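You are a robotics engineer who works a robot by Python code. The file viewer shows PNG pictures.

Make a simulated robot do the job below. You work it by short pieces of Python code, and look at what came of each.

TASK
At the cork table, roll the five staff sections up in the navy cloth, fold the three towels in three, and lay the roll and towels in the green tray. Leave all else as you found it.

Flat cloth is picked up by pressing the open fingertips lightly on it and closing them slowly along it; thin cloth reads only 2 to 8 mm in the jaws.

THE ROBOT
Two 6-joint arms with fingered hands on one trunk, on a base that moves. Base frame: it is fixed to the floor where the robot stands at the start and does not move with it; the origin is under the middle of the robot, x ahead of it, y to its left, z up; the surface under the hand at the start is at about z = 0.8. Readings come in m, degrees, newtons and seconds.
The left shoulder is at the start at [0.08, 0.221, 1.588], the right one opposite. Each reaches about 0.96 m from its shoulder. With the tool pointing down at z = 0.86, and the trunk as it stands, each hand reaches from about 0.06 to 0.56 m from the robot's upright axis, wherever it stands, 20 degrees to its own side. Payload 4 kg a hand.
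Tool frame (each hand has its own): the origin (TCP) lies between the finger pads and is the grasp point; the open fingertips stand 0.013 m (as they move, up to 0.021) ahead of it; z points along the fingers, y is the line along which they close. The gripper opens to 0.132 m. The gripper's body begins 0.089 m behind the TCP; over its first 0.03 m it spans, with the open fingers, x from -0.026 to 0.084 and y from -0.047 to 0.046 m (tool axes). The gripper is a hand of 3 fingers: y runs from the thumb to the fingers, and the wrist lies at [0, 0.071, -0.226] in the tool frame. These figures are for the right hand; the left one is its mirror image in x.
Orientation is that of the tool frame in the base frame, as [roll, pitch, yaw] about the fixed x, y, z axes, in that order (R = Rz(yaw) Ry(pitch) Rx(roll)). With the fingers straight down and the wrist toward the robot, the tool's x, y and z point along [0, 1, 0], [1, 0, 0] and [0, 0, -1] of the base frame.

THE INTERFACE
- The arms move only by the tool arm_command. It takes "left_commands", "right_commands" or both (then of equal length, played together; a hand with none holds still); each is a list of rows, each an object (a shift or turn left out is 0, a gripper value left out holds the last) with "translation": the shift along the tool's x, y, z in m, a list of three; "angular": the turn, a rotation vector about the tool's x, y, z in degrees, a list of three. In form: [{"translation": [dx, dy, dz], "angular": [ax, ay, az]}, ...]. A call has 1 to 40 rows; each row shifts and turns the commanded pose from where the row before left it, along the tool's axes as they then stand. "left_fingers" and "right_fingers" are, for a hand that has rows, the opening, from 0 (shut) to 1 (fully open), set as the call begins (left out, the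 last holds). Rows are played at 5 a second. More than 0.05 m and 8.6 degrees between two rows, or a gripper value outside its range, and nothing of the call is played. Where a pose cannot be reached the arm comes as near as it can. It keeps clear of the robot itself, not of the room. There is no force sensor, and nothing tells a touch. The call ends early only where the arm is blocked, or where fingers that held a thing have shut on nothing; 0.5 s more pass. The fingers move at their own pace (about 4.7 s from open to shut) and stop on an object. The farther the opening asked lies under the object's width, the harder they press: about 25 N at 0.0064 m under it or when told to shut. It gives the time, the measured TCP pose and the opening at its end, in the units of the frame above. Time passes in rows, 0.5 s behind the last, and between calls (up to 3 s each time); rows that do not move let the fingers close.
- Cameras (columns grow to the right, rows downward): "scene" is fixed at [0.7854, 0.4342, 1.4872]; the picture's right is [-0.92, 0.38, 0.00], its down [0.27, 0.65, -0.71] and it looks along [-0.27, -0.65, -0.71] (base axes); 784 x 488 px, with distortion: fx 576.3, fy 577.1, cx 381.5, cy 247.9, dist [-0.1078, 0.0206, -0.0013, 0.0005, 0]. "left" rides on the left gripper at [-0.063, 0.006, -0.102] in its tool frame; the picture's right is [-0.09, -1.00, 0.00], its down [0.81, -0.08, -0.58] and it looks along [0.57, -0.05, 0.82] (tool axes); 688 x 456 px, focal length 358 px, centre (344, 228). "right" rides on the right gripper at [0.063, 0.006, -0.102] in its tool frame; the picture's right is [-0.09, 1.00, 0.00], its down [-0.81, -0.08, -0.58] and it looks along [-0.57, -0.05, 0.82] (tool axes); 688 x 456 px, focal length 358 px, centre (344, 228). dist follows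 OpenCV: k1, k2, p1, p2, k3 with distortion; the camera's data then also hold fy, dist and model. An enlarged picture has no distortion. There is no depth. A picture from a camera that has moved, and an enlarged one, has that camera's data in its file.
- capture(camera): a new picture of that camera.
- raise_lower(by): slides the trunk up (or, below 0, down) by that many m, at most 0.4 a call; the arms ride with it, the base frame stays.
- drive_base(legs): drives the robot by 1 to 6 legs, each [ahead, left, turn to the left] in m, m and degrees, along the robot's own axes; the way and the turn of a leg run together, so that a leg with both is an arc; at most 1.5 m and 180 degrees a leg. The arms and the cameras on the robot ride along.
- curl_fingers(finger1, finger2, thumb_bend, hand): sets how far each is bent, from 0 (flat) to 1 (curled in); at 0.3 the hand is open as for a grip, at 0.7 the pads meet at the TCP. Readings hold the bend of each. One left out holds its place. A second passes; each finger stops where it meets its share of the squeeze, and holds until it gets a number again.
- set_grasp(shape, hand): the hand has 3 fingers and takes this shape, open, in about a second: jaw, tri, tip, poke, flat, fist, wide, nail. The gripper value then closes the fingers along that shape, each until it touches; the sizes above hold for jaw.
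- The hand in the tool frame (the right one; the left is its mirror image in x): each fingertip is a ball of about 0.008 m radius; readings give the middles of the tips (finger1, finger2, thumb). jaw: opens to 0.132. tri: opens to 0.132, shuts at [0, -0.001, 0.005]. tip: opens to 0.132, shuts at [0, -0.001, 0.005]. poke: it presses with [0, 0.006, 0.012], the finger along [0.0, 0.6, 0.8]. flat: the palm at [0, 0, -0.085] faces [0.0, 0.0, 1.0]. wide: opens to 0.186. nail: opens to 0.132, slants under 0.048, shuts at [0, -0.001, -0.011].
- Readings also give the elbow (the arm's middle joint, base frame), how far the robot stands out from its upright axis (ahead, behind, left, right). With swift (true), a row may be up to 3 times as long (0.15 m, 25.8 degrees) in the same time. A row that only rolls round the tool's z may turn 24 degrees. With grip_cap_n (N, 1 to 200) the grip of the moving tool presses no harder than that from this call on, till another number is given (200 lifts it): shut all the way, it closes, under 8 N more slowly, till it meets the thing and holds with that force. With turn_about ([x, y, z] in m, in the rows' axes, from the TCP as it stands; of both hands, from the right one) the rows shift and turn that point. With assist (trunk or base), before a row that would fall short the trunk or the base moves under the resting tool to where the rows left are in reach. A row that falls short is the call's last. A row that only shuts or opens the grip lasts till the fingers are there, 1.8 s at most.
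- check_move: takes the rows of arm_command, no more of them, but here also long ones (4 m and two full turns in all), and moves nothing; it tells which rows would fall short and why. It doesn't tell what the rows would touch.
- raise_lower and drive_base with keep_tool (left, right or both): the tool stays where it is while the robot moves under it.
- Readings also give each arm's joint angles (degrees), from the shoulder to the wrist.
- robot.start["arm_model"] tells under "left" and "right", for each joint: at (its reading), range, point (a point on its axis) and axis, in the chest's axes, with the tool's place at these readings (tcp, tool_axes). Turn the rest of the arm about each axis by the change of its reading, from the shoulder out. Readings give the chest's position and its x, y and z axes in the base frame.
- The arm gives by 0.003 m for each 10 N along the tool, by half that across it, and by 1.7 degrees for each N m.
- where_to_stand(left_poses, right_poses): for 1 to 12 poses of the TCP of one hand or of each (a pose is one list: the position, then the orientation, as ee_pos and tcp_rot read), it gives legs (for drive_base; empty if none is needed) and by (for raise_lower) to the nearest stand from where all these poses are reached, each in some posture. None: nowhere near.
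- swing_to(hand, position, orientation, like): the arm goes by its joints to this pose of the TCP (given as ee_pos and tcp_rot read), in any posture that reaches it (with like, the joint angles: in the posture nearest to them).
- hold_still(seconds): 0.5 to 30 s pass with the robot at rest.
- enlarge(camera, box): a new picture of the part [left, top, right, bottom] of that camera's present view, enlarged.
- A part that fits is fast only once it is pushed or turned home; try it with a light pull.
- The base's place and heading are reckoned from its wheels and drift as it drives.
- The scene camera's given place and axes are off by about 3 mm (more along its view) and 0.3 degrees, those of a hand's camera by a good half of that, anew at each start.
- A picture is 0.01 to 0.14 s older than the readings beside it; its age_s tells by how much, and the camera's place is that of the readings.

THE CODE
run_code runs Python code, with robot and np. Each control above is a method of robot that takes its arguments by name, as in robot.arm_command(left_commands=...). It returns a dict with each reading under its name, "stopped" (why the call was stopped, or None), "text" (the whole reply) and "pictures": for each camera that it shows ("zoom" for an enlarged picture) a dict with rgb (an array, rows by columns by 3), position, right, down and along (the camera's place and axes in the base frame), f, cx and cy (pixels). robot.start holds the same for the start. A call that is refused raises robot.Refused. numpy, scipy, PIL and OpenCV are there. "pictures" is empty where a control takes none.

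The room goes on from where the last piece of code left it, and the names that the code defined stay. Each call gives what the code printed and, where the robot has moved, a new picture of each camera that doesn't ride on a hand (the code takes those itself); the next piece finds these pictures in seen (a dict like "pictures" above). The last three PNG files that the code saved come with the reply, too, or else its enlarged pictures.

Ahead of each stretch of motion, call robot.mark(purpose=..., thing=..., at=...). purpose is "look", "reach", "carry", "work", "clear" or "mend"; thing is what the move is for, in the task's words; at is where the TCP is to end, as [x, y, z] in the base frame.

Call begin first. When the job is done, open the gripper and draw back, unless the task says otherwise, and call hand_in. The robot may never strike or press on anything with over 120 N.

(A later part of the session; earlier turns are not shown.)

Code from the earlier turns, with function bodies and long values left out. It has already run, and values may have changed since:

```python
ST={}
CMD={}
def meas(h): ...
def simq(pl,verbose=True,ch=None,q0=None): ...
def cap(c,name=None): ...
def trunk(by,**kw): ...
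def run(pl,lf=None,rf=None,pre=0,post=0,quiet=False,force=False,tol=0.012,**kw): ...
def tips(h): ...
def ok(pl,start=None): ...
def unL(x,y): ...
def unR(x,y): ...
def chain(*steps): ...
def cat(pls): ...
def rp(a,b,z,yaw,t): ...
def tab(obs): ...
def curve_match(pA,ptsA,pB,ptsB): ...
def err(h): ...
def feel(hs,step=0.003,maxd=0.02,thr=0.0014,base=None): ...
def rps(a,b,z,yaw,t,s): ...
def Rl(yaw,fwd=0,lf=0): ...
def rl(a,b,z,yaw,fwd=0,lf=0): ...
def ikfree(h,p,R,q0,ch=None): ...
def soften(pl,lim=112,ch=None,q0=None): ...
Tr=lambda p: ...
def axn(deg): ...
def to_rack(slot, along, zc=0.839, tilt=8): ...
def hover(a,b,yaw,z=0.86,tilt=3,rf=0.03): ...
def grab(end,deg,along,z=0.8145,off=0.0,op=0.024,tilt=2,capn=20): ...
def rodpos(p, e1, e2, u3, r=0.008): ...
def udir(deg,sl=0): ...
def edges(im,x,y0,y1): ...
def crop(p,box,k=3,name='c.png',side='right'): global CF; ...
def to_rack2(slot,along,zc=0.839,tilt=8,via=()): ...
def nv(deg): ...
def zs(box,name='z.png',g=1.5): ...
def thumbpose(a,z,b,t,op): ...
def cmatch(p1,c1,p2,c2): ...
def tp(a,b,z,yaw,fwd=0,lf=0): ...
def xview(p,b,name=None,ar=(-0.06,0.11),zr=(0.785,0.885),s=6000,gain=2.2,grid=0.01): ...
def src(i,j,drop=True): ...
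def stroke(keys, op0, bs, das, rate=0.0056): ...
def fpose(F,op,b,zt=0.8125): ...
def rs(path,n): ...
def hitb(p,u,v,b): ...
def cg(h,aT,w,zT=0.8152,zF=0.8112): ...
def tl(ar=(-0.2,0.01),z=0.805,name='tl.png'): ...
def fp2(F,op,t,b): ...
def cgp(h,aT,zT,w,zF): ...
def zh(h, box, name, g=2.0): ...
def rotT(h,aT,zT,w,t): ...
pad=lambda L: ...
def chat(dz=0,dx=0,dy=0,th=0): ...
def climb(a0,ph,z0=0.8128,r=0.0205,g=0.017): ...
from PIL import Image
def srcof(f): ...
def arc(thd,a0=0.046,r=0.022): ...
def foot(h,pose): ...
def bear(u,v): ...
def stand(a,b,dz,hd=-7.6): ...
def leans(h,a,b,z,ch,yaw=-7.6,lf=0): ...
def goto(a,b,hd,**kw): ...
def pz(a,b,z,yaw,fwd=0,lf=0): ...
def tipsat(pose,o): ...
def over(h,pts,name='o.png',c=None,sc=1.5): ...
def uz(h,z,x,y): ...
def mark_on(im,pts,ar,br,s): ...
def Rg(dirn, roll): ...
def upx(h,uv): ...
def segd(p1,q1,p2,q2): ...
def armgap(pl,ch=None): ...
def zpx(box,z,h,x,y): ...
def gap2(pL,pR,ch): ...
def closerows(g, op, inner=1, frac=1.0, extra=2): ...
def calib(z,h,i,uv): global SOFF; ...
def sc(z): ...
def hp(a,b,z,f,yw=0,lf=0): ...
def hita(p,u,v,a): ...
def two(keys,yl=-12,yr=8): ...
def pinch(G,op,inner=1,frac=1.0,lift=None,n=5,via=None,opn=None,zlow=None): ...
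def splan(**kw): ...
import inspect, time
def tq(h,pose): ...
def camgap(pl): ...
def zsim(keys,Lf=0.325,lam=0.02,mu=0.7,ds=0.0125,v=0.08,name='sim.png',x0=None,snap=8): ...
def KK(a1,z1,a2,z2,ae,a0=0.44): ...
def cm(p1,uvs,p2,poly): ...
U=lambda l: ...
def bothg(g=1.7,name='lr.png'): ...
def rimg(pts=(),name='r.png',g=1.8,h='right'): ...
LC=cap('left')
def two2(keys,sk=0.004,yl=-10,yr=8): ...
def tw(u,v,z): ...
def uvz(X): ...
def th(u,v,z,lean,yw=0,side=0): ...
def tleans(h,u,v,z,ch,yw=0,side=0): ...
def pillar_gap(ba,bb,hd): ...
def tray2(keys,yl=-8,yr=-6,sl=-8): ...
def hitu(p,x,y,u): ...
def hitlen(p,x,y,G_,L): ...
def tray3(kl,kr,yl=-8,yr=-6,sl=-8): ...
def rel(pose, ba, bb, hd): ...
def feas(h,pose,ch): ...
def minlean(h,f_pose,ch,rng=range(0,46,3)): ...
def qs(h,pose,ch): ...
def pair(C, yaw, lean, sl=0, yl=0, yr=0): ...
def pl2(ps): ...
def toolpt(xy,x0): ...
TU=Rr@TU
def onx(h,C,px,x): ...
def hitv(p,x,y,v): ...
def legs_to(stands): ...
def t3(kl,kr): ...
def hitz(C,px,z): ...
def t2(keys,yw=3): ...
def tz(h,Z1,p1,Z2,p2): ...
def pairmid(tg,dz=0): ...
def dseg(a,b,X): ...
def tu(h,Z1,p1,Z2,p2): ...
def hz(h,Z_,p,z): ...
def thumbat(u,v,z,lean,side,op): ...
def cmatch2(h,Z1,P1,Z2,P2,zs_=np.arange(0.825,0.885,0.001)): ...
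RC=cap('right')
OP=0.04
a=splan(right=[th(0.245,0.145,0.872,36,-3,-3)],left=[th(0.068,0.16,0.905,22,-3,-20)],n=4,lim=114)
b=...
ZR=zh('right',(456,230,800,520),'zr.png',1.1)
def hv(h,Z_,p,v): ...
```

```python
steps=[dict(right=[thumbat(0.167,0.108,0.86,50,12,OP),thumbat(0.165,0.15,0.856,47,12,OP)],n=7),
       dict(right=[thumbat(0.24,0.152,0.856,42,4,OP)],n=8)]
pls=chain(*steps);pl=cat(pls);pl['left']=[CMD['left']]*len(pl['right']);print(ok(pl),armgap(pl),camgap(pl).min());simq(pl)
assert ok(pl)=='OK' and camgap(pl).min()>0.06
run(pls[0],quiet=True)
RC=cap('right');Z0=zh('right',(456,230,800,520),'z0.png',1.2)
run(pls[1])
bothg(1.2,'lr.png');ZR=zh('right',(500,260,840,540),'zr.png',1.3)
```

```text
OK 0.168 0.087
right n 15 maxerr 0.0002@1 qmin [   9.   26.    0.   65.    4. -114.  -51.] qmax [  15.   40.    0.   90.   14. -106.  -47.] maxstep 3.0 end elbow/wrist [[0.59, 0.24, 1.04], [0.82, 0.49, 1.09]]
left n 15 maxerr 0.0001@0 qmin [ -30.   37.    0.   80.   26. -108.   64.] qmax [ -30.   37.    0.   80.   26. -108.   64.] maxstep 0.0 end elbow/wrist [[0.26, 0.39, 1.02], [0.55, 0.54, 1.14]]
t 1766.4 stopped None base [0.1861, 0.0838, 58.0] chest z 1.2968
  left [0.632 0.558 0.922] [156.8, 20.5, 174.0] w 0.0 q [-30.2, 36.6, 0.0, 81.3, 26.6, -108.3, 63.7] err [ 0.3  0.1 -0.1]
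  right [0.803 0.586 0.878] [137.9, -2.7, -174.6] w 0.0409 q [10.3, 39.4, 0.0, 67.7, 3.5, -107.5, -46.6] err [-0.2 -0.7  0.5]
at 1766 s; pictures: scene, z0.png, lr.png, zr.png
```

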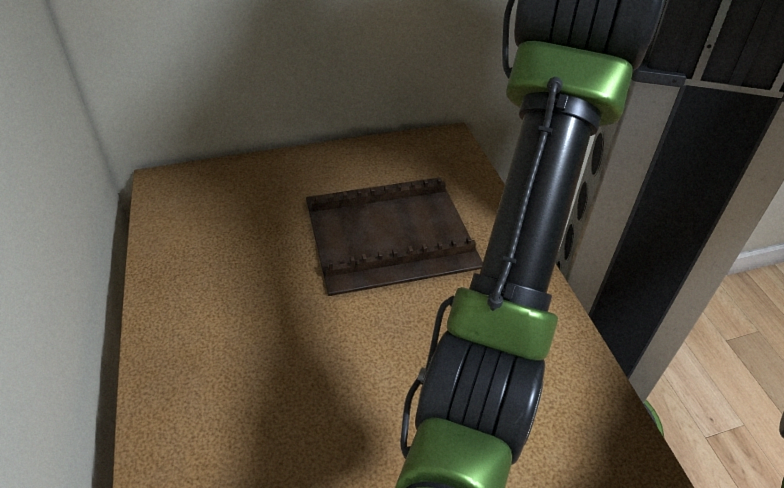

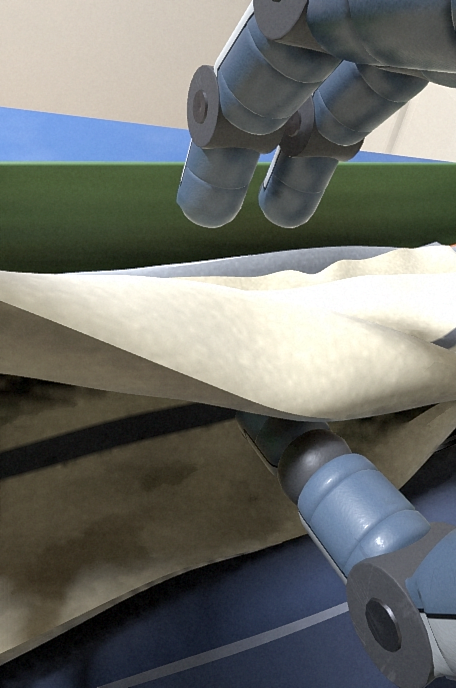

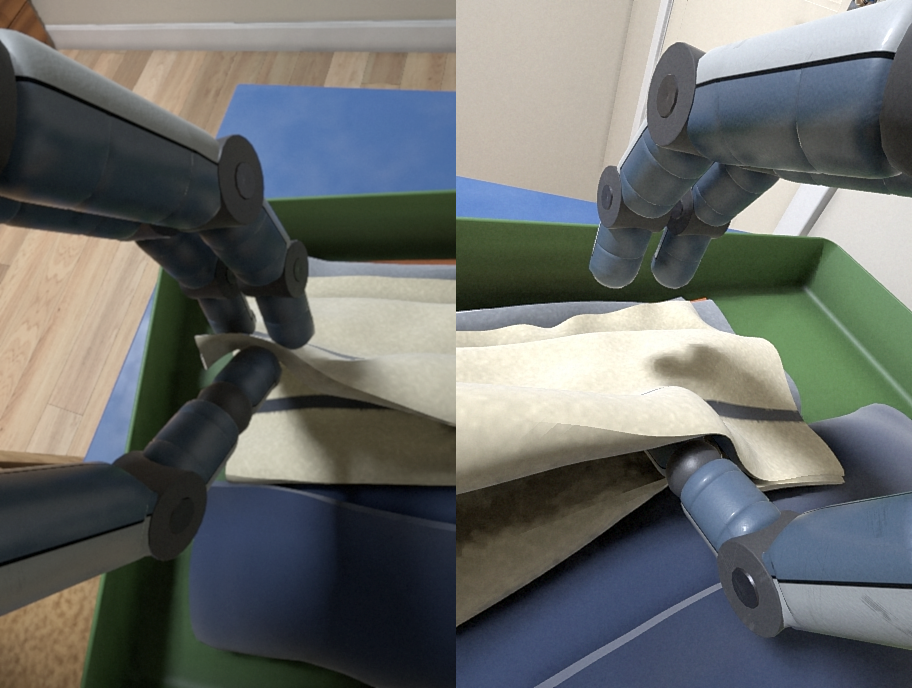

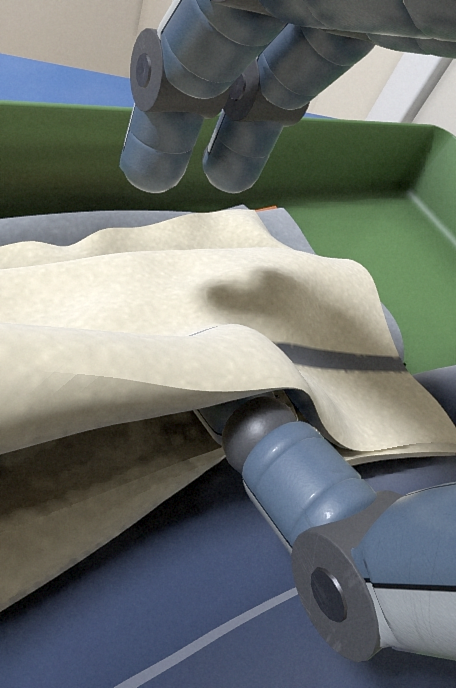

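```python
steps=[dict(right=[thumbat(0.305,0.156,0.857,42,0,OP)],n=8),dict(right=[thumbat(0.305,0.157,0.872,42,0,OP)],n=3)]
pls=chain(*steps);pl=cat(pls);print(ok(pl));simq(pl)
assert ok(pl)=='OK'
run(pls[0],quiet=True)
RC=cap('right');Z0=zh('right',(500,260,840,540),'z0.png',1.3)
run(pls[1])
bothg(1.2,'lr.png');ZR=zh('right',(500,260,840,540),'zr.png',1.3)
```

```text
OK
right n 11 maxerr 0.0002@2 qmin [  11.   41.    0.   50.    2. -106.  -48.] qmax [ 13.  49.   0.  65.   4. -97. -47.] maxstep 3.0 end elbow/wrist [[0.63, 0.26, 1.08], [0.87, 0.5, 1.11]]
t 1769.6 stopped None base [0.1861, 0.0838, 58.0] chest z 1.2968
  left [0.632 0.558 0.922] [156.8, 20.5, 174.0] w 0.0 q [-30.2, 36.5, 0.0, 81.4, 26.6, -108.3, 63.7] err [ 0.3  0.1 -0.1]
  right [0.867 0.598 0.894] [138.2, 0.1, -177.3] w 0.0409 q [12.8, 48.3, 0.0, 54.1, 1.2, -100.8, -47.2] err [ 0.2 -0.3 -0.1]
at 1770 s; pictures: scene, z0.png, lr.png, zr.png
```

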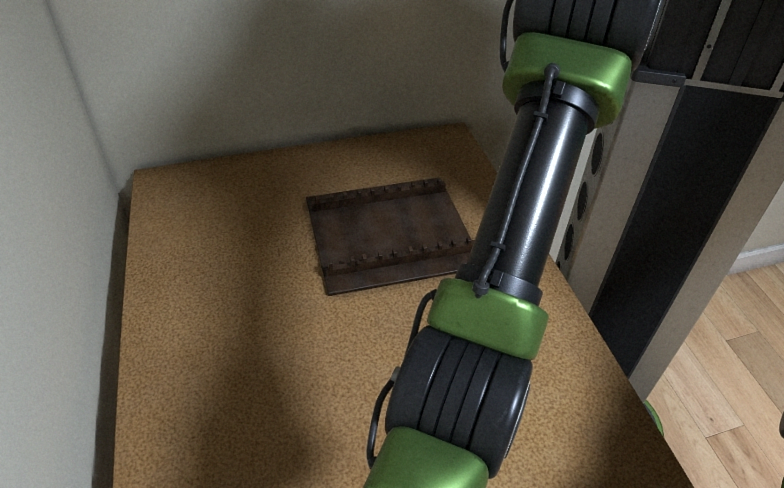

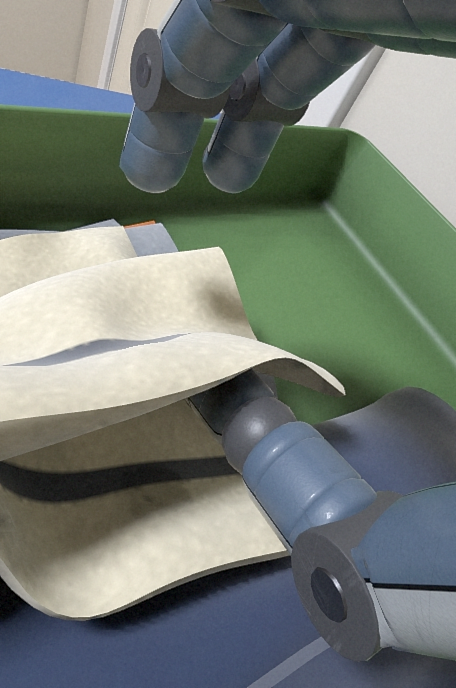

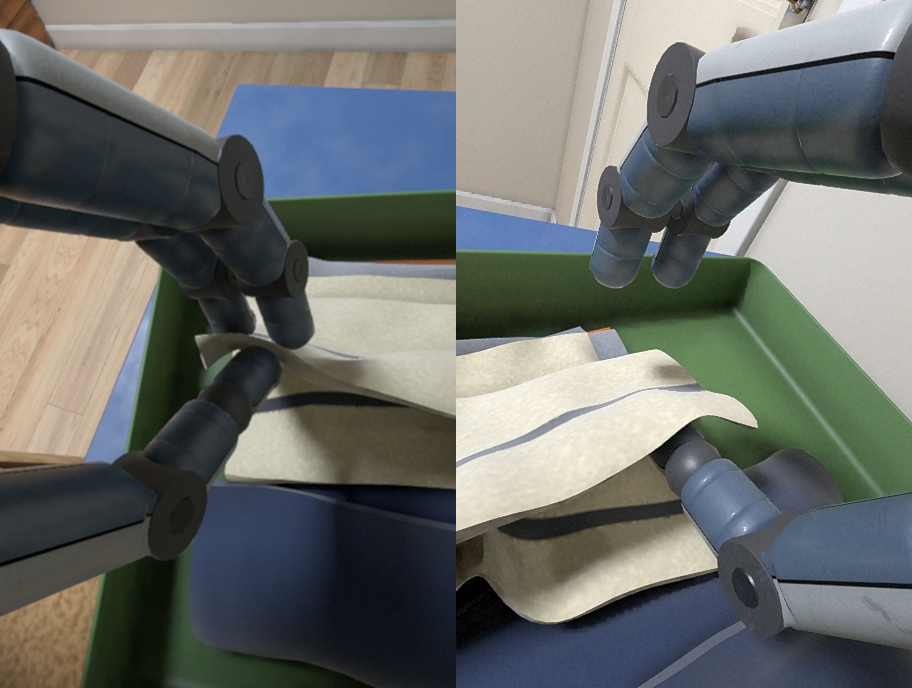

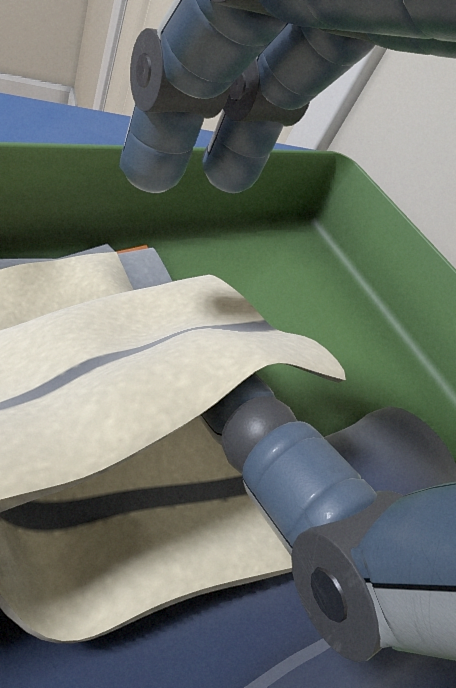

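```python
p0,R0=CMD['right']
run({'right':[(p0-R0[:,1]*0.006*min(1,k/7),R0) for k in range(1,10)]},rf=0,grip_cap_n=22,quiet=True)
print(ST['right_fingertips'],uvz(meas('right')[0]).round(3))
RC=cap('right');Z0=zh('right',(500,260,840,540),'z0.png',1.3)
robot.mark(purpose='work',thing='the white towel: lay its last two thirds again',at=list(map(float,tw(0.19,0.145,0.858))))
pl=splan(left=[th(0.07,0.225,0.945,34,-3,-10),th(0.07,0.285,0.955,44,-3,-5)],right=[th(0.305,0.225,0.935,45,-3,0),th(0.305,0.285,0.945,52,-3,0)],v=0.08,w=20,lim=113.6)
print(ok(pl),armgap(pl),camgap(pl).min())
assert ok(pl)=='OK'
run(pl)
print(ST['left_fingertips'],ST['right_fingertips'])
bothg(1.3,'lr.png')
```

```text
[[0.0111, 0.0035, 0.0067], [-0.0118, 0.005, 0.006], [0.0, -0.0062, 0.0042]] [0.306 0.17  0.89 ]
OK 0.199 0.121
t 1777.3 stopped None base [0.1861, 0.0838, 58.0] chest z 1.2968
  left [0.621 0.681 0.959] [136.2, 4.0, 179.2] w 0.0 q [-30.0, 49.0, 0.0, 62.9, -1.6, -106.4, 60.8] err [ 0.5  0.5 -0.1]
  right [0.855 0.704 0.949] [128.2, 0.5, -177.3] w 0.0 q [8.1, 60.8, 0.0, 35.5, 7.6, -87.1, -42.6] err [-0.4 -0.4  0.4]
[[-0.012, 0.0084, 0.0069], [0.0119, 0.0085, 0.0072], [-0.0004, -0.0081, 0.0057]] [[0.0111, 0.0035, 0.0067], [-0.0118, 0.005, 0.006], [0.0, -0.0062, 0.0042]]
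at 1777 s; pictures: scene, z0.png, lr.png
```

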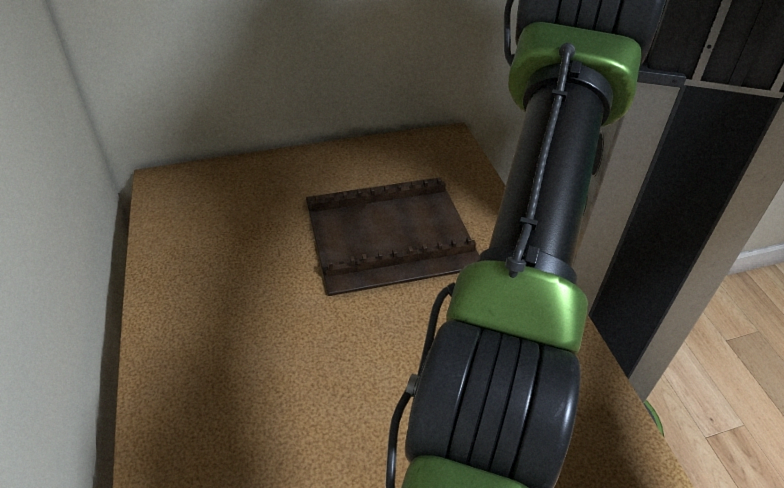

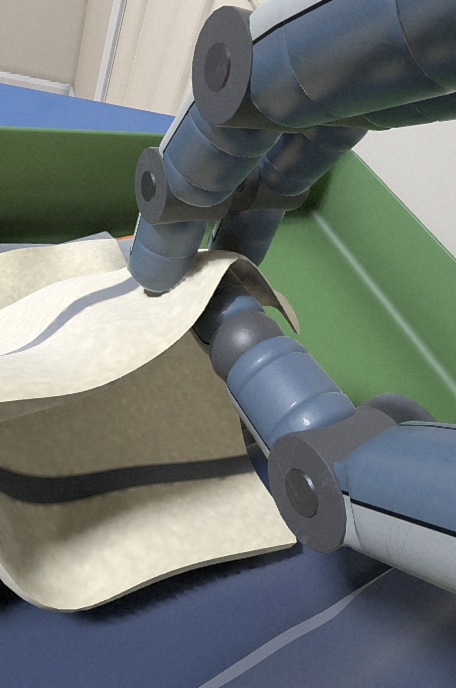

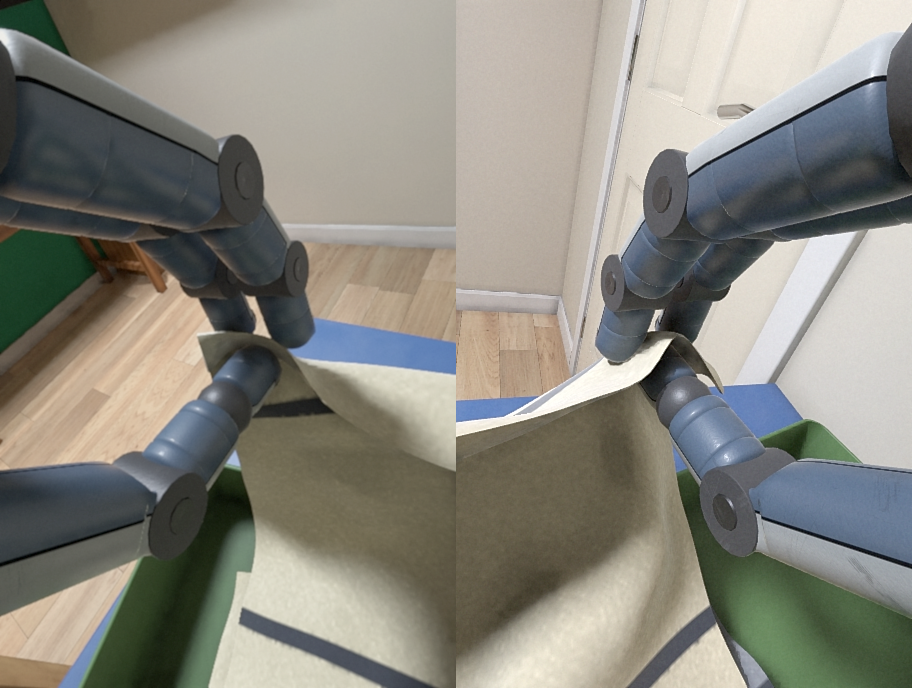

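```python
for z in(0.825,0.84,0.855):
    print(z,[hitz(LC,unL(*p),z) for p in[(241,616),(330,648),(420,686),(237,573),(212,686)]],[hitz(RC,unR(*p),z) for p in[(712,614),(670,652),(640,686)]])
print([hitu(LC,*unL(241,616),u).round(3).tolist() for u in(0.04,0.05)],[hitu(RC,*unR(712,614),u).round(3).tolist() for u in(0.32,0.33)])
print(uvz(LC['position']),uvz(RC['position']))
```

```text
0.825 [[0.049, 0.217, 0.825], [0.093, 0.22, 0.825], [0.129, 0.221, 0.825], [0.041, 0.234, 0.825], [0.045, 0.188, 0.825]] [[0.336, 0.219, 0.825], [0.31, 0.218, 0.825], [0.294, 0.215, 0.825]]
0.84 [[0.054, 0.217, 0.84], [0.095, 0.219, 0.84], [0.128, 0.22, 0.84], [0.046, 0.232, 0.84], [0.05, 0.19, 0.84]] [[0.328, 0.218, 0.84], [0.305, 0.217, 0.84], [0.289, 0.214, 0.84]]
0.855 [[0.059, 0.216, 0.855], [0.097, 0.219, 0.855], [0.127, 0.219, 0.855], [0.052, 0.231, 0.855], [0.055, 0.191, 0.855]] [[0.321, 0.217, 0.855], [0.299, 0.216, 0.855], [0.285, 0.214, 0.855]]
[[0.04, 0.218, 0.796], [0.05, 0.217, 0.827]] [[0.32, 0.217, 0.856], [0.33, 0.218, 0.837]]
[0.119 0.21  1.041] [0.237 0.207 1.016]
at 1777 s; pictures: none, as the robot has not moved
```

```python
def mk(pts,Lf,ds=0.0125):
    pts=np.array(pts,float);d=np.r_[0,np.cumsum(np.linalg.norm(np.diff(pts,axis=0),axis=1))];N=int(round(Lf/ds))+1
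    s=np.linspace(0,d[-1],N);print('len',round(d[-1],3));return np.stack([np.interp(s,d,pts[:,0]),np.interp(s,d,pts[:,1])],1),d[-1]
o=0.15;dz=-0.022
pts=[(0.238,0.8235),(0.15,0.8235),(0.143,0.828),(0.15,0.833),(0.218,0.835),(0.265,0.85),(0.29,0.89),(0.285,0.95)]
X0,Lf=mk([(a+o,z+dz) for a,z in pts],0.35)
t0=time.time()
for nm,path in dict(low=[(0.27,0.915),(0.22,0.91),(0.17,0.885),(0.14,0.86)],mid=[(0.22,0.945),(0.17,0.91),(0.14,0.86)],high=[(0.2,0.975),(0.15,0.95),(0.14,0.86)]).items():
    for lam in(0.015,0.02,0.026):
        k=[(0.285+o,0.95+dz)]+[(a+o,z+dz) for a,z in path]
        r,X=zsim(k,Lf=Lf,ds=Lf/(len(X0)-1),lam=lam,x0=X0,name='sim_%s.png'%nm if lam==0.02 else None)
        print(nm,lam,{k:(round(float(v)-(o if k in('hem','f1','f2') else 0),3)) for k,v in r.items() if k!='end'})
    if time.time()-t0>100: break
```

```text
len 0.33
low 0.015 {'hem': 0.237, 'f1': 0.143, 's1': 0.094, 'f2': 0.248, 's2': 0.2, 'ht': 0.009}
low 0.02 {'hem': 0.237, 'f1': 0.143, 's1': 0.094, 'f2': 0.248, 's2': 0.2, 'ht': 0.012}
low 0.026 {'hem': 0.237, 'f1': 0.143, 's1': 0.094, 'f2': 0.247, 's2': 0.2, 'ht': 0.022}
mid 0.015 {'hem': 0.237, 'f1': 0.143, 's1': 0.094, 'f2': 0.248, 's2': 0.2, 'ht': 0.007}
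mid 0.02 {'hem': 0.237, 'f1': 0.143, 's1': 0.094, 'f2': 0.249, 's2': 0.2, 'ht': 0.007}
mid 0.026 {'hem': 0.237, 'f1': 0.143, 's1': 0.094, 'f2': 0.247, 's2': 0.2, 'ht': 0.02}
high 0.015 {'hem': 0.237, 'f1': 0.143, 's1': 0.094, 'f2': 0.225, 's2': 0.177, 'ht': 0.007}
high 0.02 {'hem': 0.238, 'f1': 0.143, 's1': 0.094, 'f2': 0.226, 's2': 0.177, 'ht': 0.007}
high 0.026 {'hem': 0.237, 'f1': 0.143, 's1': 0.094, 'f2': 0.241, 's2': 0.2, 'ht': 0.024}
at 1777 s; pictures: sim_low.png, sim_mid.png, sim_high.png
```

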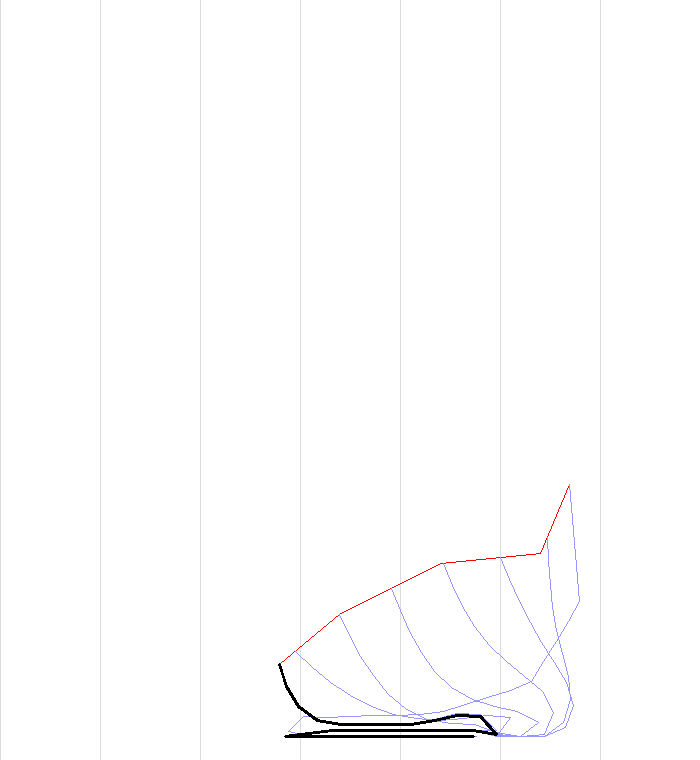

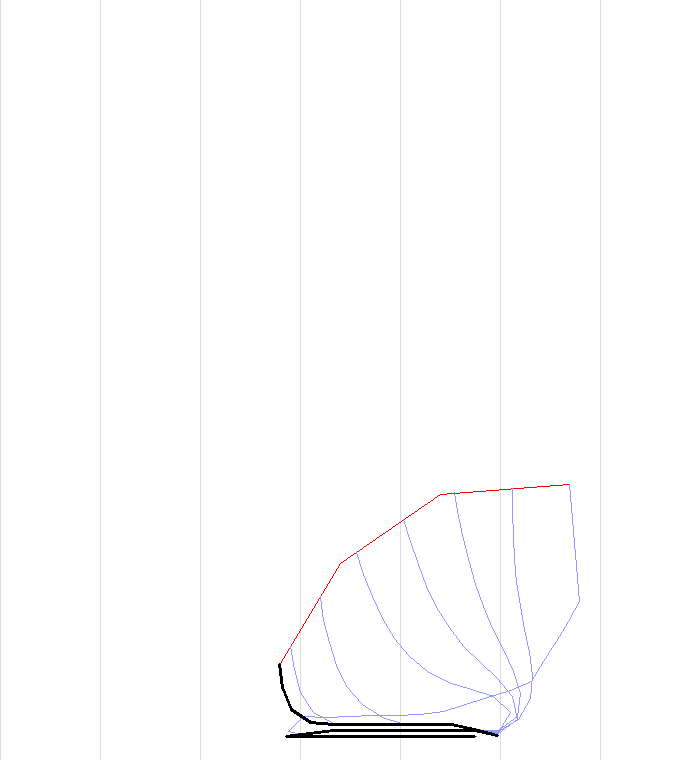

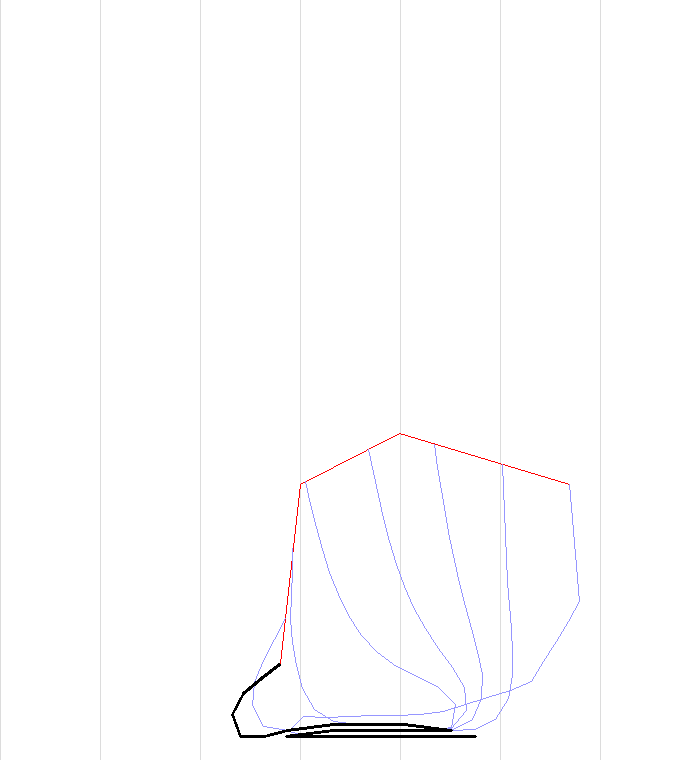

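```python
pl=splan(left=[th(0.07,0.26,0.945,38,-3,-5),th(0.07,0.215,0.93,30,-3,-5)],right=[th(0.305,0.265,0.935,48,-3,0),th(0.305,0.225,0.922,40,-3,0)],v=0.07,w=20,lim=113.6)
print(ok(pl),armgap(pl),camgap(pl).min())
assert ok(pl)=='OK'
run(pl)
bothg(1.3,'lr.png')
```

```text
OK 0.194 0.12
t 1780.6 stopped None base [0.1861, 0.0838, 58.0] chest z 1.2968
  left [0.628 0.613 0.934] [149.9, 4.3, -179.8] w 0.0 q [-31.4, 48.4, 0.0, 63.2, 11.6, -111.5, 67.5] err [ 0.2  0.7 -0.3]
  right [0.86  0.644 0.926] [140.1, 0.4, -177.2] w 0.0 q [9.2, 57.4, 0.0, 42.4, -0.4, -99.5, -44.0] err [-1.2 -1.   0.5]
at 1781 s; pictures: scene, lr.png
```

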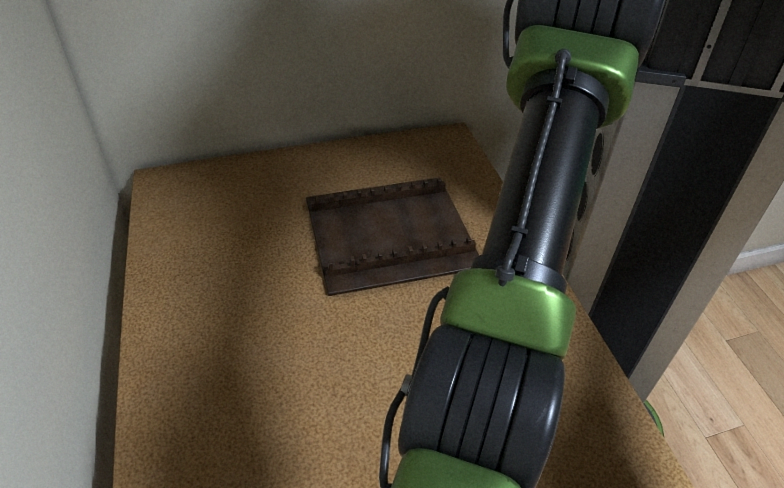

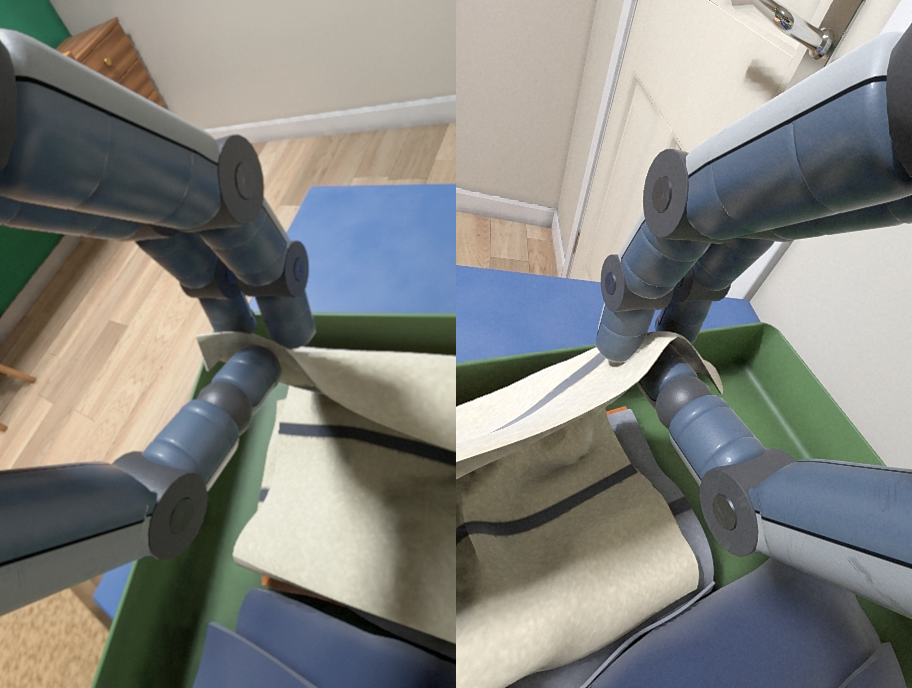

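```python
for z in(0.82,0.835):
    print(z,'L fold',[hitz(LC,unL(*p),z) for p in[(233,555),(300,585),(380,615),(455,645)]],'stripe2',[hitz(LC,unL(*p),z) for p in[(280,429),(455,457)]],'stripe3/hem',[hitz(LC,unL(*p),z) for p in[(262,494),(278,387)]])
    print(z,'R fold',[hitz(RC,unR(*p),z) for p in[(697,590),(620,640),(540,675)]],'stripe2',[hitz(RC,unR(*p),z) for p in[(632,470),(540,522),(460,535)]])
print('roll tail',[hitz(LC,unL(*p),0.835) for p in[(212,622),(280,655),(320,686)]],[hitz(RC,unR(*p),0.835) for p in[(890,642),(845,680)]])
```

```text
0.82 L fold [[0.035, 0.143, 0.82], [0.073, 0.141, 0.82], [0.11, 0.141, 0.82], [0.138, 0.14, 0.82]] stripe2 [[0.046, 0.216, 0.82], [0.137, 0.217, 0.82]] stripe3/hem [[0.044, 0.177, 0.82], [0.039, 0.243, 0.82]]
0.82 R fold [[0.331, 0.147, 0.82], [0.29, 0.149, 0.82], [0.259, 0.154, 0.82]] stripe2 [[0.325, 0.213, 0.82], [0.273, 0.206, 0.82], [0.243, 0.214, 0.82]]
0.835 L fold [[0.041, 0.144, 0.835], [0.076, 0.142, 0.835], [0.11, 0.142, 0.835], [0.137, 0.142, 0.835]] stripe2 [[0.051, 0.212, 0.835], [0.136, 0.213, 0.835]] stripe3/hem [[0.049, 0.176, 0.835], [0.045, 0.238, 0.835]]
0.835 R fold [[0.323, 0.149, 0.835], [0.286, 0.15, 0.835], [0.257, 0.155, 0.835]] stripe2 [[0.318, 0.209, 0.835], [0.271, 0.202, 0.835], [0.243, 0.21, 0.835]]
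roll tail [[0.038, 0.115, 0.835], [0.073, 0.115, 0.835], [0.091, 0.111, 0.835]] [[0.407, 0.082, 0.835], [0.371, 0.087, 0.835]]
at 1781 s; pictures: none, as the robot has not moved
```

```python
trunk(0.055)
pl=splan(left=[th(0.07,0.17,1.05,48,-3,-4),th(0.07,0.12,1.085,56,-3,-3),th(0.07,0.103,1.072,56,-3,-3)],right=[th(0.307,0.175,1.038,48,-3,0),th(0.307,0.12,1.072,56,-3,0),th(0.307,0.103,1.059,56,-3,0)],v=0.09,w=22,lim=113.6)
print(ok(pl),armgap(pl),camgap(pl).min())
assert ok(pl)=='OK'
run(pl)
print(ST['left_fingertips'],ST['right_fingertips'])
bothg(1.4,'lr.png')
```

```text
t 1785.2 stopped None base [0.1861, 0.0838, 58.0] chest z 1.3514
  left [0.628 0.613 0.989] [150.0, 4.3, -179.8] w 0.0 q [-31.5, 48.4, 0.0, 63.2, 11.6, -111.6, 67.6] err [0. 0. 0.]
  right [0.861 0.644 0.981] [140.1, 0.4, -177.2] w 0.0 q [9.2, 57.6, 0.0, 42.2, -0.4, -99.4, -44.0] err [0. 0. 0.]
OK 0.161 0.119
t 1789.2 stopped None base [0.1861, 0.0838, 58.0] chest z 1.3514
  left [0.639 0.499 1.076] [122.6, 6.3, 178.7] w 0.0 q [-50.8, 41.3, 0.0, 83.3, -18.0, -114.4, 73.6] err [-0.6  0.   0.9]
  right [0.875 0.523 1.062] [123.7, 0.1, -177.5] w 0.0 q [22.4, 39.7, 0.0, 84.6, 14.9, -114.2, -49.6] err [-0.4 -0.1 -0.2]
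[[-0.012, 0.0084, 0.0069], [0.0116, 0.007, 0.0073], [-0.0004, -0.0081, 0.0057]] [[0.0111, 0.0035, 0.0067], [-0.0118, 0.005, 0.006], [0.0, -0.0062, 0.0042]]
at 1789 s; pictures: scene, lr.png
```

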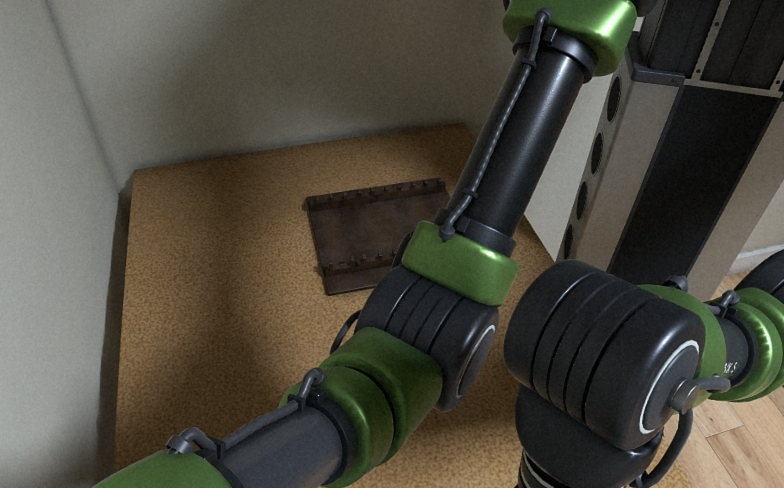

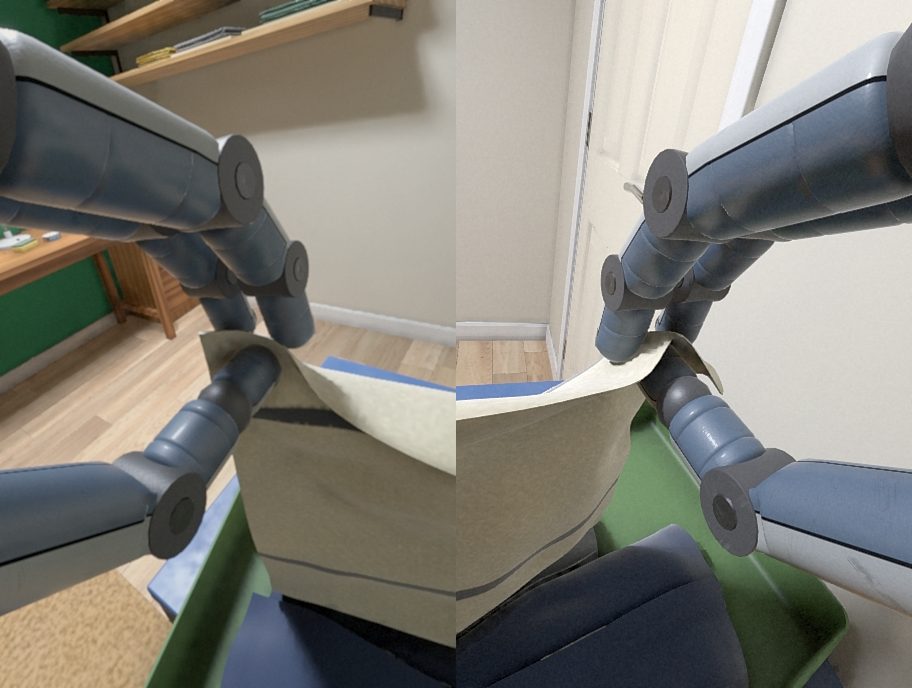

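```python
print([hitz(LC,unL(*p),0.84) for p in[(272,590),(360,614),(455,645)]],[hitz(RC,unR(*p),0.84) for p in[(598,522),(530,580),(458,634)]])
for v in(0.105,0.115,0.125,0.14): print(v,[hitv(LC,*unL(*p),v).round(3).tolist() for p in[(260,555),(360,575),(455,596)]],[hitv(RC,*unR(*p),v).round(3).tolist() for p in[(597,510),(530,562),(458,596)]])
ZR=zh('right',(456,430,720,688),'zr.png',1.9)
```

```text
[[0.051, 0.114, 0.84], [0.112, 0.122, 0.84], [0.168, 0.127, 0.84]] [[0.343, 0.159, 0.84], [0.286, 0.142, 0.84], [0.242, 0.132, 0.84]]
0.105 [[0.052, 0.105, 0.91], [0.11, 0.105, 0.932], [0.15, 0.105, 0.946]] [[0.3, 0.105, 0.962], [0.271, 0.105, 0.943], [0.243, 0.105, 0.943]]
0.115 [[0.046, 0.115, 0.886], [0.11, 0.115, 0.91], [0.154, 0.115, 0.925]] [[0.308, 0.115, 0.943], [0.275, 0.115, 0.921], [0.243, 0.115, 0.922]]
0.125 [[0.039, 0.125, 0.861], [0.109, 0.125, 0.888], [0.157, 0.125, 0.905]] [[0.315, 0.125, 0.924], [0.278, 0.125, 0.9], [0.244, 0.125, 0.9]]
0.14 [[0.029, 0.14, 0.825], [0.109, 0.14, 0.855], [0.163, 0.14, 0.874]] [[0.326, 0.14, 0.895], [0.284, 0.14, 0.868], [0.245, 0.14, 0.868]]
at 1789 s; pictures: zr.png
```

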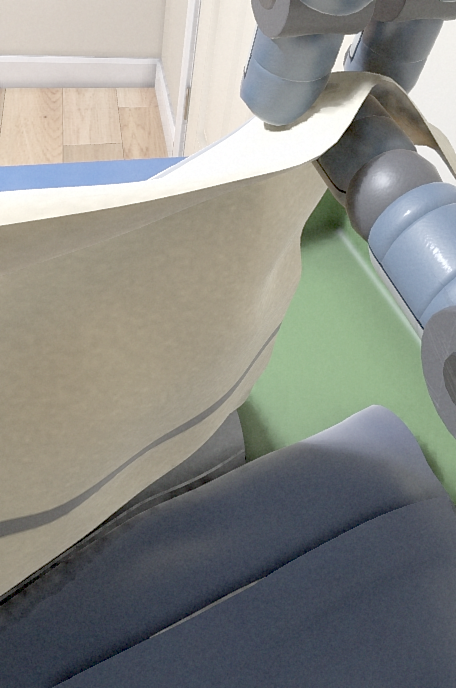

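```python
a=dict(left=[th(0.07,0.103,1.068,57,-3,-3)],right=[th(0.307,0.086,1.044,57,-3,0)],n=3)
b=dict(left=[th(0.07,0.245,0.945,36,-3,-4)],right=[th(0.307,0.243,0.93,50,-3,0)],v=0.075,w=20)
pls=[soften(p,lim=114) for p in chain(a,b)]
pl=cat(pls);print(ok(pl),armgap(pl))
assert ok(pl)=='OK'
run(pl)
bothg(1.3,'lr.png')
```

```text
OK 0.163
t 1794.1 stopped None base [0.1861, 0.0838, 58.0] chest z 1.3514
  left [0.625 0.642 0.95 ] [143.8, 3.6, -179.6] w 0.0 q [-31.1, 47.0, 0.0, 58.0, 5.1, -103.3, 64.6] err [0.1 0.2 0.6]
  right [0.861 0.662 0.933] [129.9, -0.3, -177.2] w 0.0 q [10.6, 54.3, 0.0, 37.4, 7.4, -84.6, -45.5] err [ 0.1 -0.1  0.2]
at 1794 s; pictures: scene, lr.png
```

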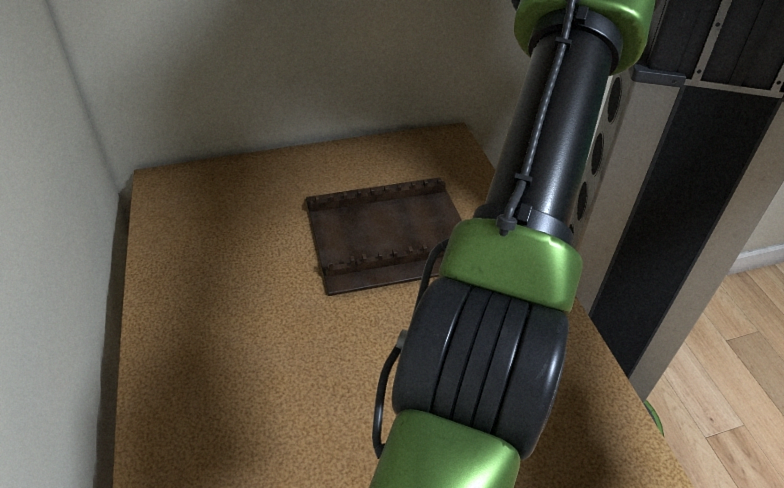

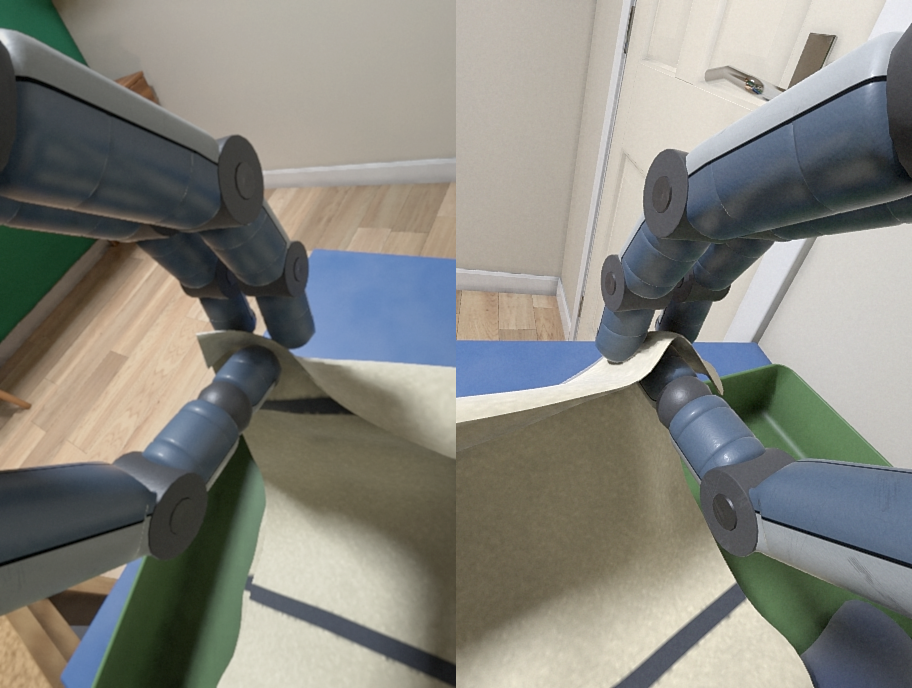

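```python
for z in(0.825,0.84):
    print(z,[hitz(LC,unL(*p),z) for p in[(249,591),(350,630),(455,674),(250,580),(218,686)]],[hitz(RC,unR(*p),z) for p in[(742,591),(690,636),(632,686),(810,686)]])
print([hitu(LC,*unL(249,591),u).round(3).tolist() for u in(0.045,0.055)],[hitu(RC,*unR(742,591),u).round(3).tolist() for u in(0.325,0.335)])
```

```text
0.825 [[0.048, 0.171, 0.825], [0.098, 0.173, 0.825], [0.139, 0.173, 0.825], [0.047, 0.176, 0.825], [0.044, 0.131, 0.825]] [[0.349, 0.174, 0.825], [0.317, 0.172, 0.825], [0.289, 0.172, 0.825], [0.354, 0.132, 0.825]]
0.84 [[0.053, 0.172, 0.84], [0.1, 0.174, 0.84], [0.137, 0.174, 0.84], [0.052, 0.177, 0.84], [0.05, 0.135, 0.84]] [[0.34, 0.173, 0.84], [0.31, 0.172, 0.84], [0.285, 0.171, 0.84], [0.344, 0.135, 0.84]]
[[0.045, 0.171, 0.817], [0.055, 0.173, 0.846]] [[0.325, 0.172, 0.865], [0.335, 0.173, 0.849]]
at 1794 s; pictures: none, as the robot has not moved
```

```python
pl=splan(left=[th(0.07,0.252,0.928,35,-3,-4),th(0.07,0.21,0.908,30,-3,-4),th(0.07,0.168,0.884,26,-3,-4),th(0.07,0.136,0.862,23,-3,-4)],
         right=[th(0.307,0.25,0.915,50,-3,0),th(0.307,0.212,0.9,44,-3,0),th(0.307,0.174,0.88,38,-3,0),th(0.307,0.146,0.862,33,-3,0)],v=0.065,w=20,lim=113.6)
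print(ok(pl),armgap(pl))
assert ok(pl)=='OK'
run(pl)
bothg(1.3,'lr.png')
```

```text
OK 0.186
t 1797.5 stopped None base [0.1861, 0.0838, 58.0] chest z 1.3514
  left [0.635 0.534 0.867] [157.1, 3.9, -178.8] w 0.0 q [-35.8, 42.6, 0.0, 54.2, 17.5, -98.9, 70.7] err [-0.5  0.4  0.2]
  right [0.87  0.566 0.867] [147.2, -0.1, -177.1] w 0.0 q [12.8, 49.3, 0.0, 40.7, -5.3, -94.6, -47.7] err [-0.8 -0.6  0.3]
at 1798 s; pictures: scene, lr.png
```

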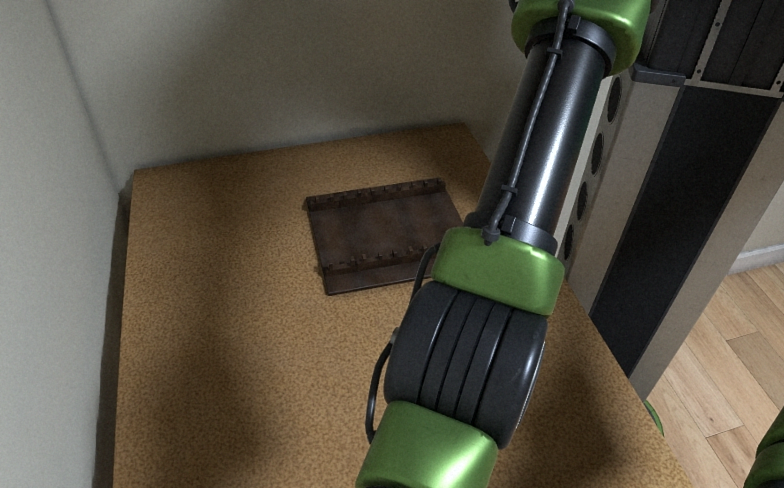

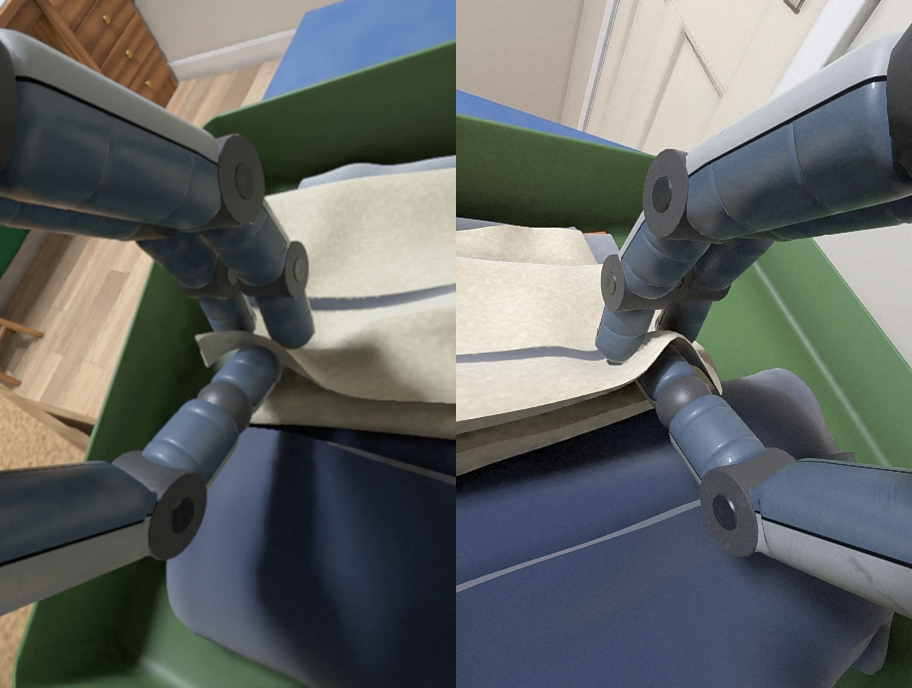

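```python
for z in(0.83,0.845,0.86):
    print(z,'L',[hitz(LC,unL(*p),z) for p in[(310,186),(455,168),(315,305),(455,292),(330,392),(455,418),(260,425),(455,440)]])
    print(z,'R',[hitz(RC,unR(*p),z) for p in[(460,228),(583,231),(460,258),(600,263),(460,357),(595,353),(460,420),(600,391),(460,435),(460,475),(640,413)]])
ZR=zh('right',(456,300,740,500),'zr.png',1.5);ZL=zh('left',(180,280,456,480),'zl.png',1.5)
```

```text
0.83 L [[0.065, 0.237, 0.83], [0.128, 0.233, 0.83], [0.077, 0.169, 0.83], [0.129, 0.173, 0.83], [0.089, 0.131, 0.83], [0.13, 0.126, 0.83], [0.063, 0.114, 0.83], [0.13, 0.119, 0.83]]
0.83 R [[0.262, 0.232, 0.83], [0.317, 0.234, 0.83], [0.259, 0.215, 0.83], [0.319, 0.212, 0.83], [0.252, 0.169, 0.83], [0.299, 0.162, 0.83], [0.248, 0.146, 0.83], [0.295, 0.145, 0.83], [0.247, 0.141, 0.83], [0.245, 0.129, 0.83], [0.307, 0.132, 0.83]]
0.845 L [[0.071, 0.222, 0.845], [0.127, 0.218, 0.845], [0.082, 0.161, 0.845], [0.128, 0.165, 0.845], [0.093, 0.127, 0.845], [0.129, 0.123, 0.845], [0.069, 0.112, 0.845], [0.129, 0.117, 0.845]]
0.845 R [[0.259, 0.215, 0.845], [0.308, 0.217, 0.845], [0.257, 0.2, 0.845], [0.309, 0.198, 0.845], [0.25, 0.16, 0.845], [0.292, 0.154, 0.845], [0.247, 0.14, 0.845], [0.288, 0.139, 0.845], [0.246, 0.136, 0.845], [0.245, 0.125, 0.845], [0.299, 0.127, 0.845]]
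0.86 L [[0.077, 0.207, 0.86], [0.127, 0.203, 0.86], [0.087, 0.153, 0.86], [0.128, 0.157, 0.86], [0.096, 0.123, 0.86], [0.128, 0.12, 0.86], [0.076, 0.11, 0.86], [0.128, 0.114, 0.86]]
0.86 R [[0.257, 0.199, 0.86], [0.299, 0.201, 0.86], [0.255, 0.186, 0.86], [0.3, 0.184, 0.86], [0.249, 0.151, 0.86], [0.285, 0.146, 0.86], [0.246, 0.134, 0.86], [0.282, 0.133, 0.86], [0.246, 0.13, 0.86], [0.244, 0.121, 0.86], [0.291, 0.123, 0.86]]
at 1798 s; pictures: zr.png, zl.png
```

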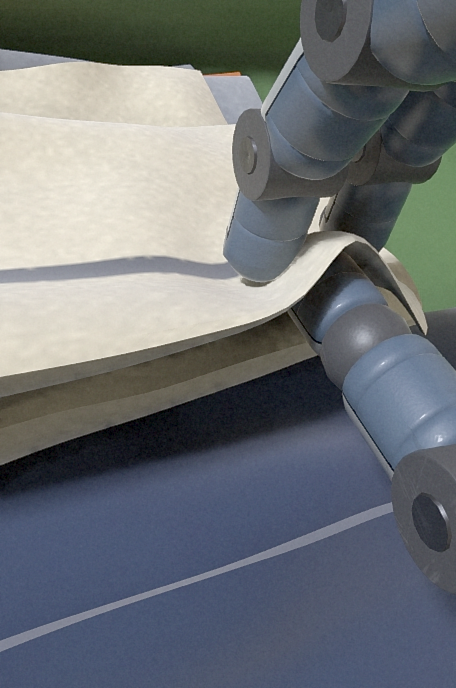

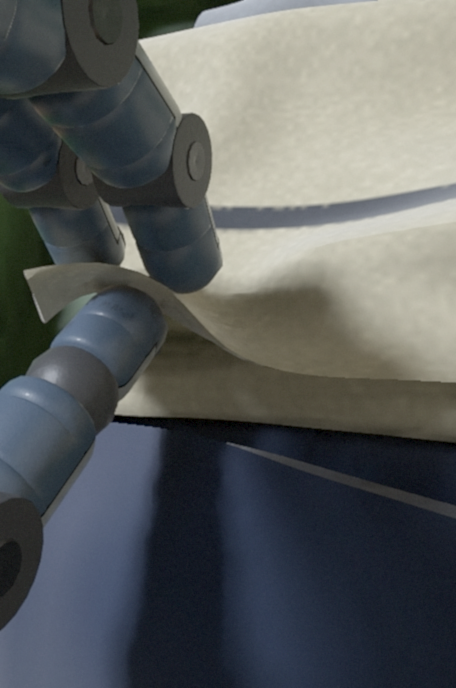

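```python
robot.mark(purpose='mend',thing='the white towel (top hem tucked under)',at=list(map(float,tw(0.32,0.14,0.96))))
pl=splan(left=[th(0.068,0.168,0.918,30,-3,-4)],right=[th(0.307,0.186,0.906,36,-3,0)],n=5,lim=113.6)
print(ok(pl));run(pl,quiet=True)
RC=cap('right');Z0=zh('right',(456,300,740,500),'z0.png',1.6)
p0,R0=CMD['right']
rows=[(p0,R0)]*2+[(p0-R0[:,2]*d+TU*d*0.3,R0) for d in(0.025,0.055,0.06)]
print(ok({'right':rows}))
run({'right':rows},rf=0.04)
bothg(1.2,'lr.png');ZR=zh('right',(456,300,740,560),'zr.png',1.1)
```

```text
OK
OK
t 1801.7 stopped None base [0.1861, 0.0838, 58.0] chest z 1.3514
  left [0.63  0.566 0.922] [150.3, 3.7, -179.5] w 0.0 q [-35.4, 43.0, 0.0, 62.1, 11.2, -105.2, 70.5] err [-0.4  0.6  0.2]
  right [0.886 0.572 0.959] [144.1, -0.1, -177.2] w 0.0405 q [14.2, 51.2, 0.0, 51.9, -3.2, -105.6, -49.7] err [-0.9 -0.8  0.2]
at 1802 s; pictures: scene, z0.png, lr.png, zr.png
```

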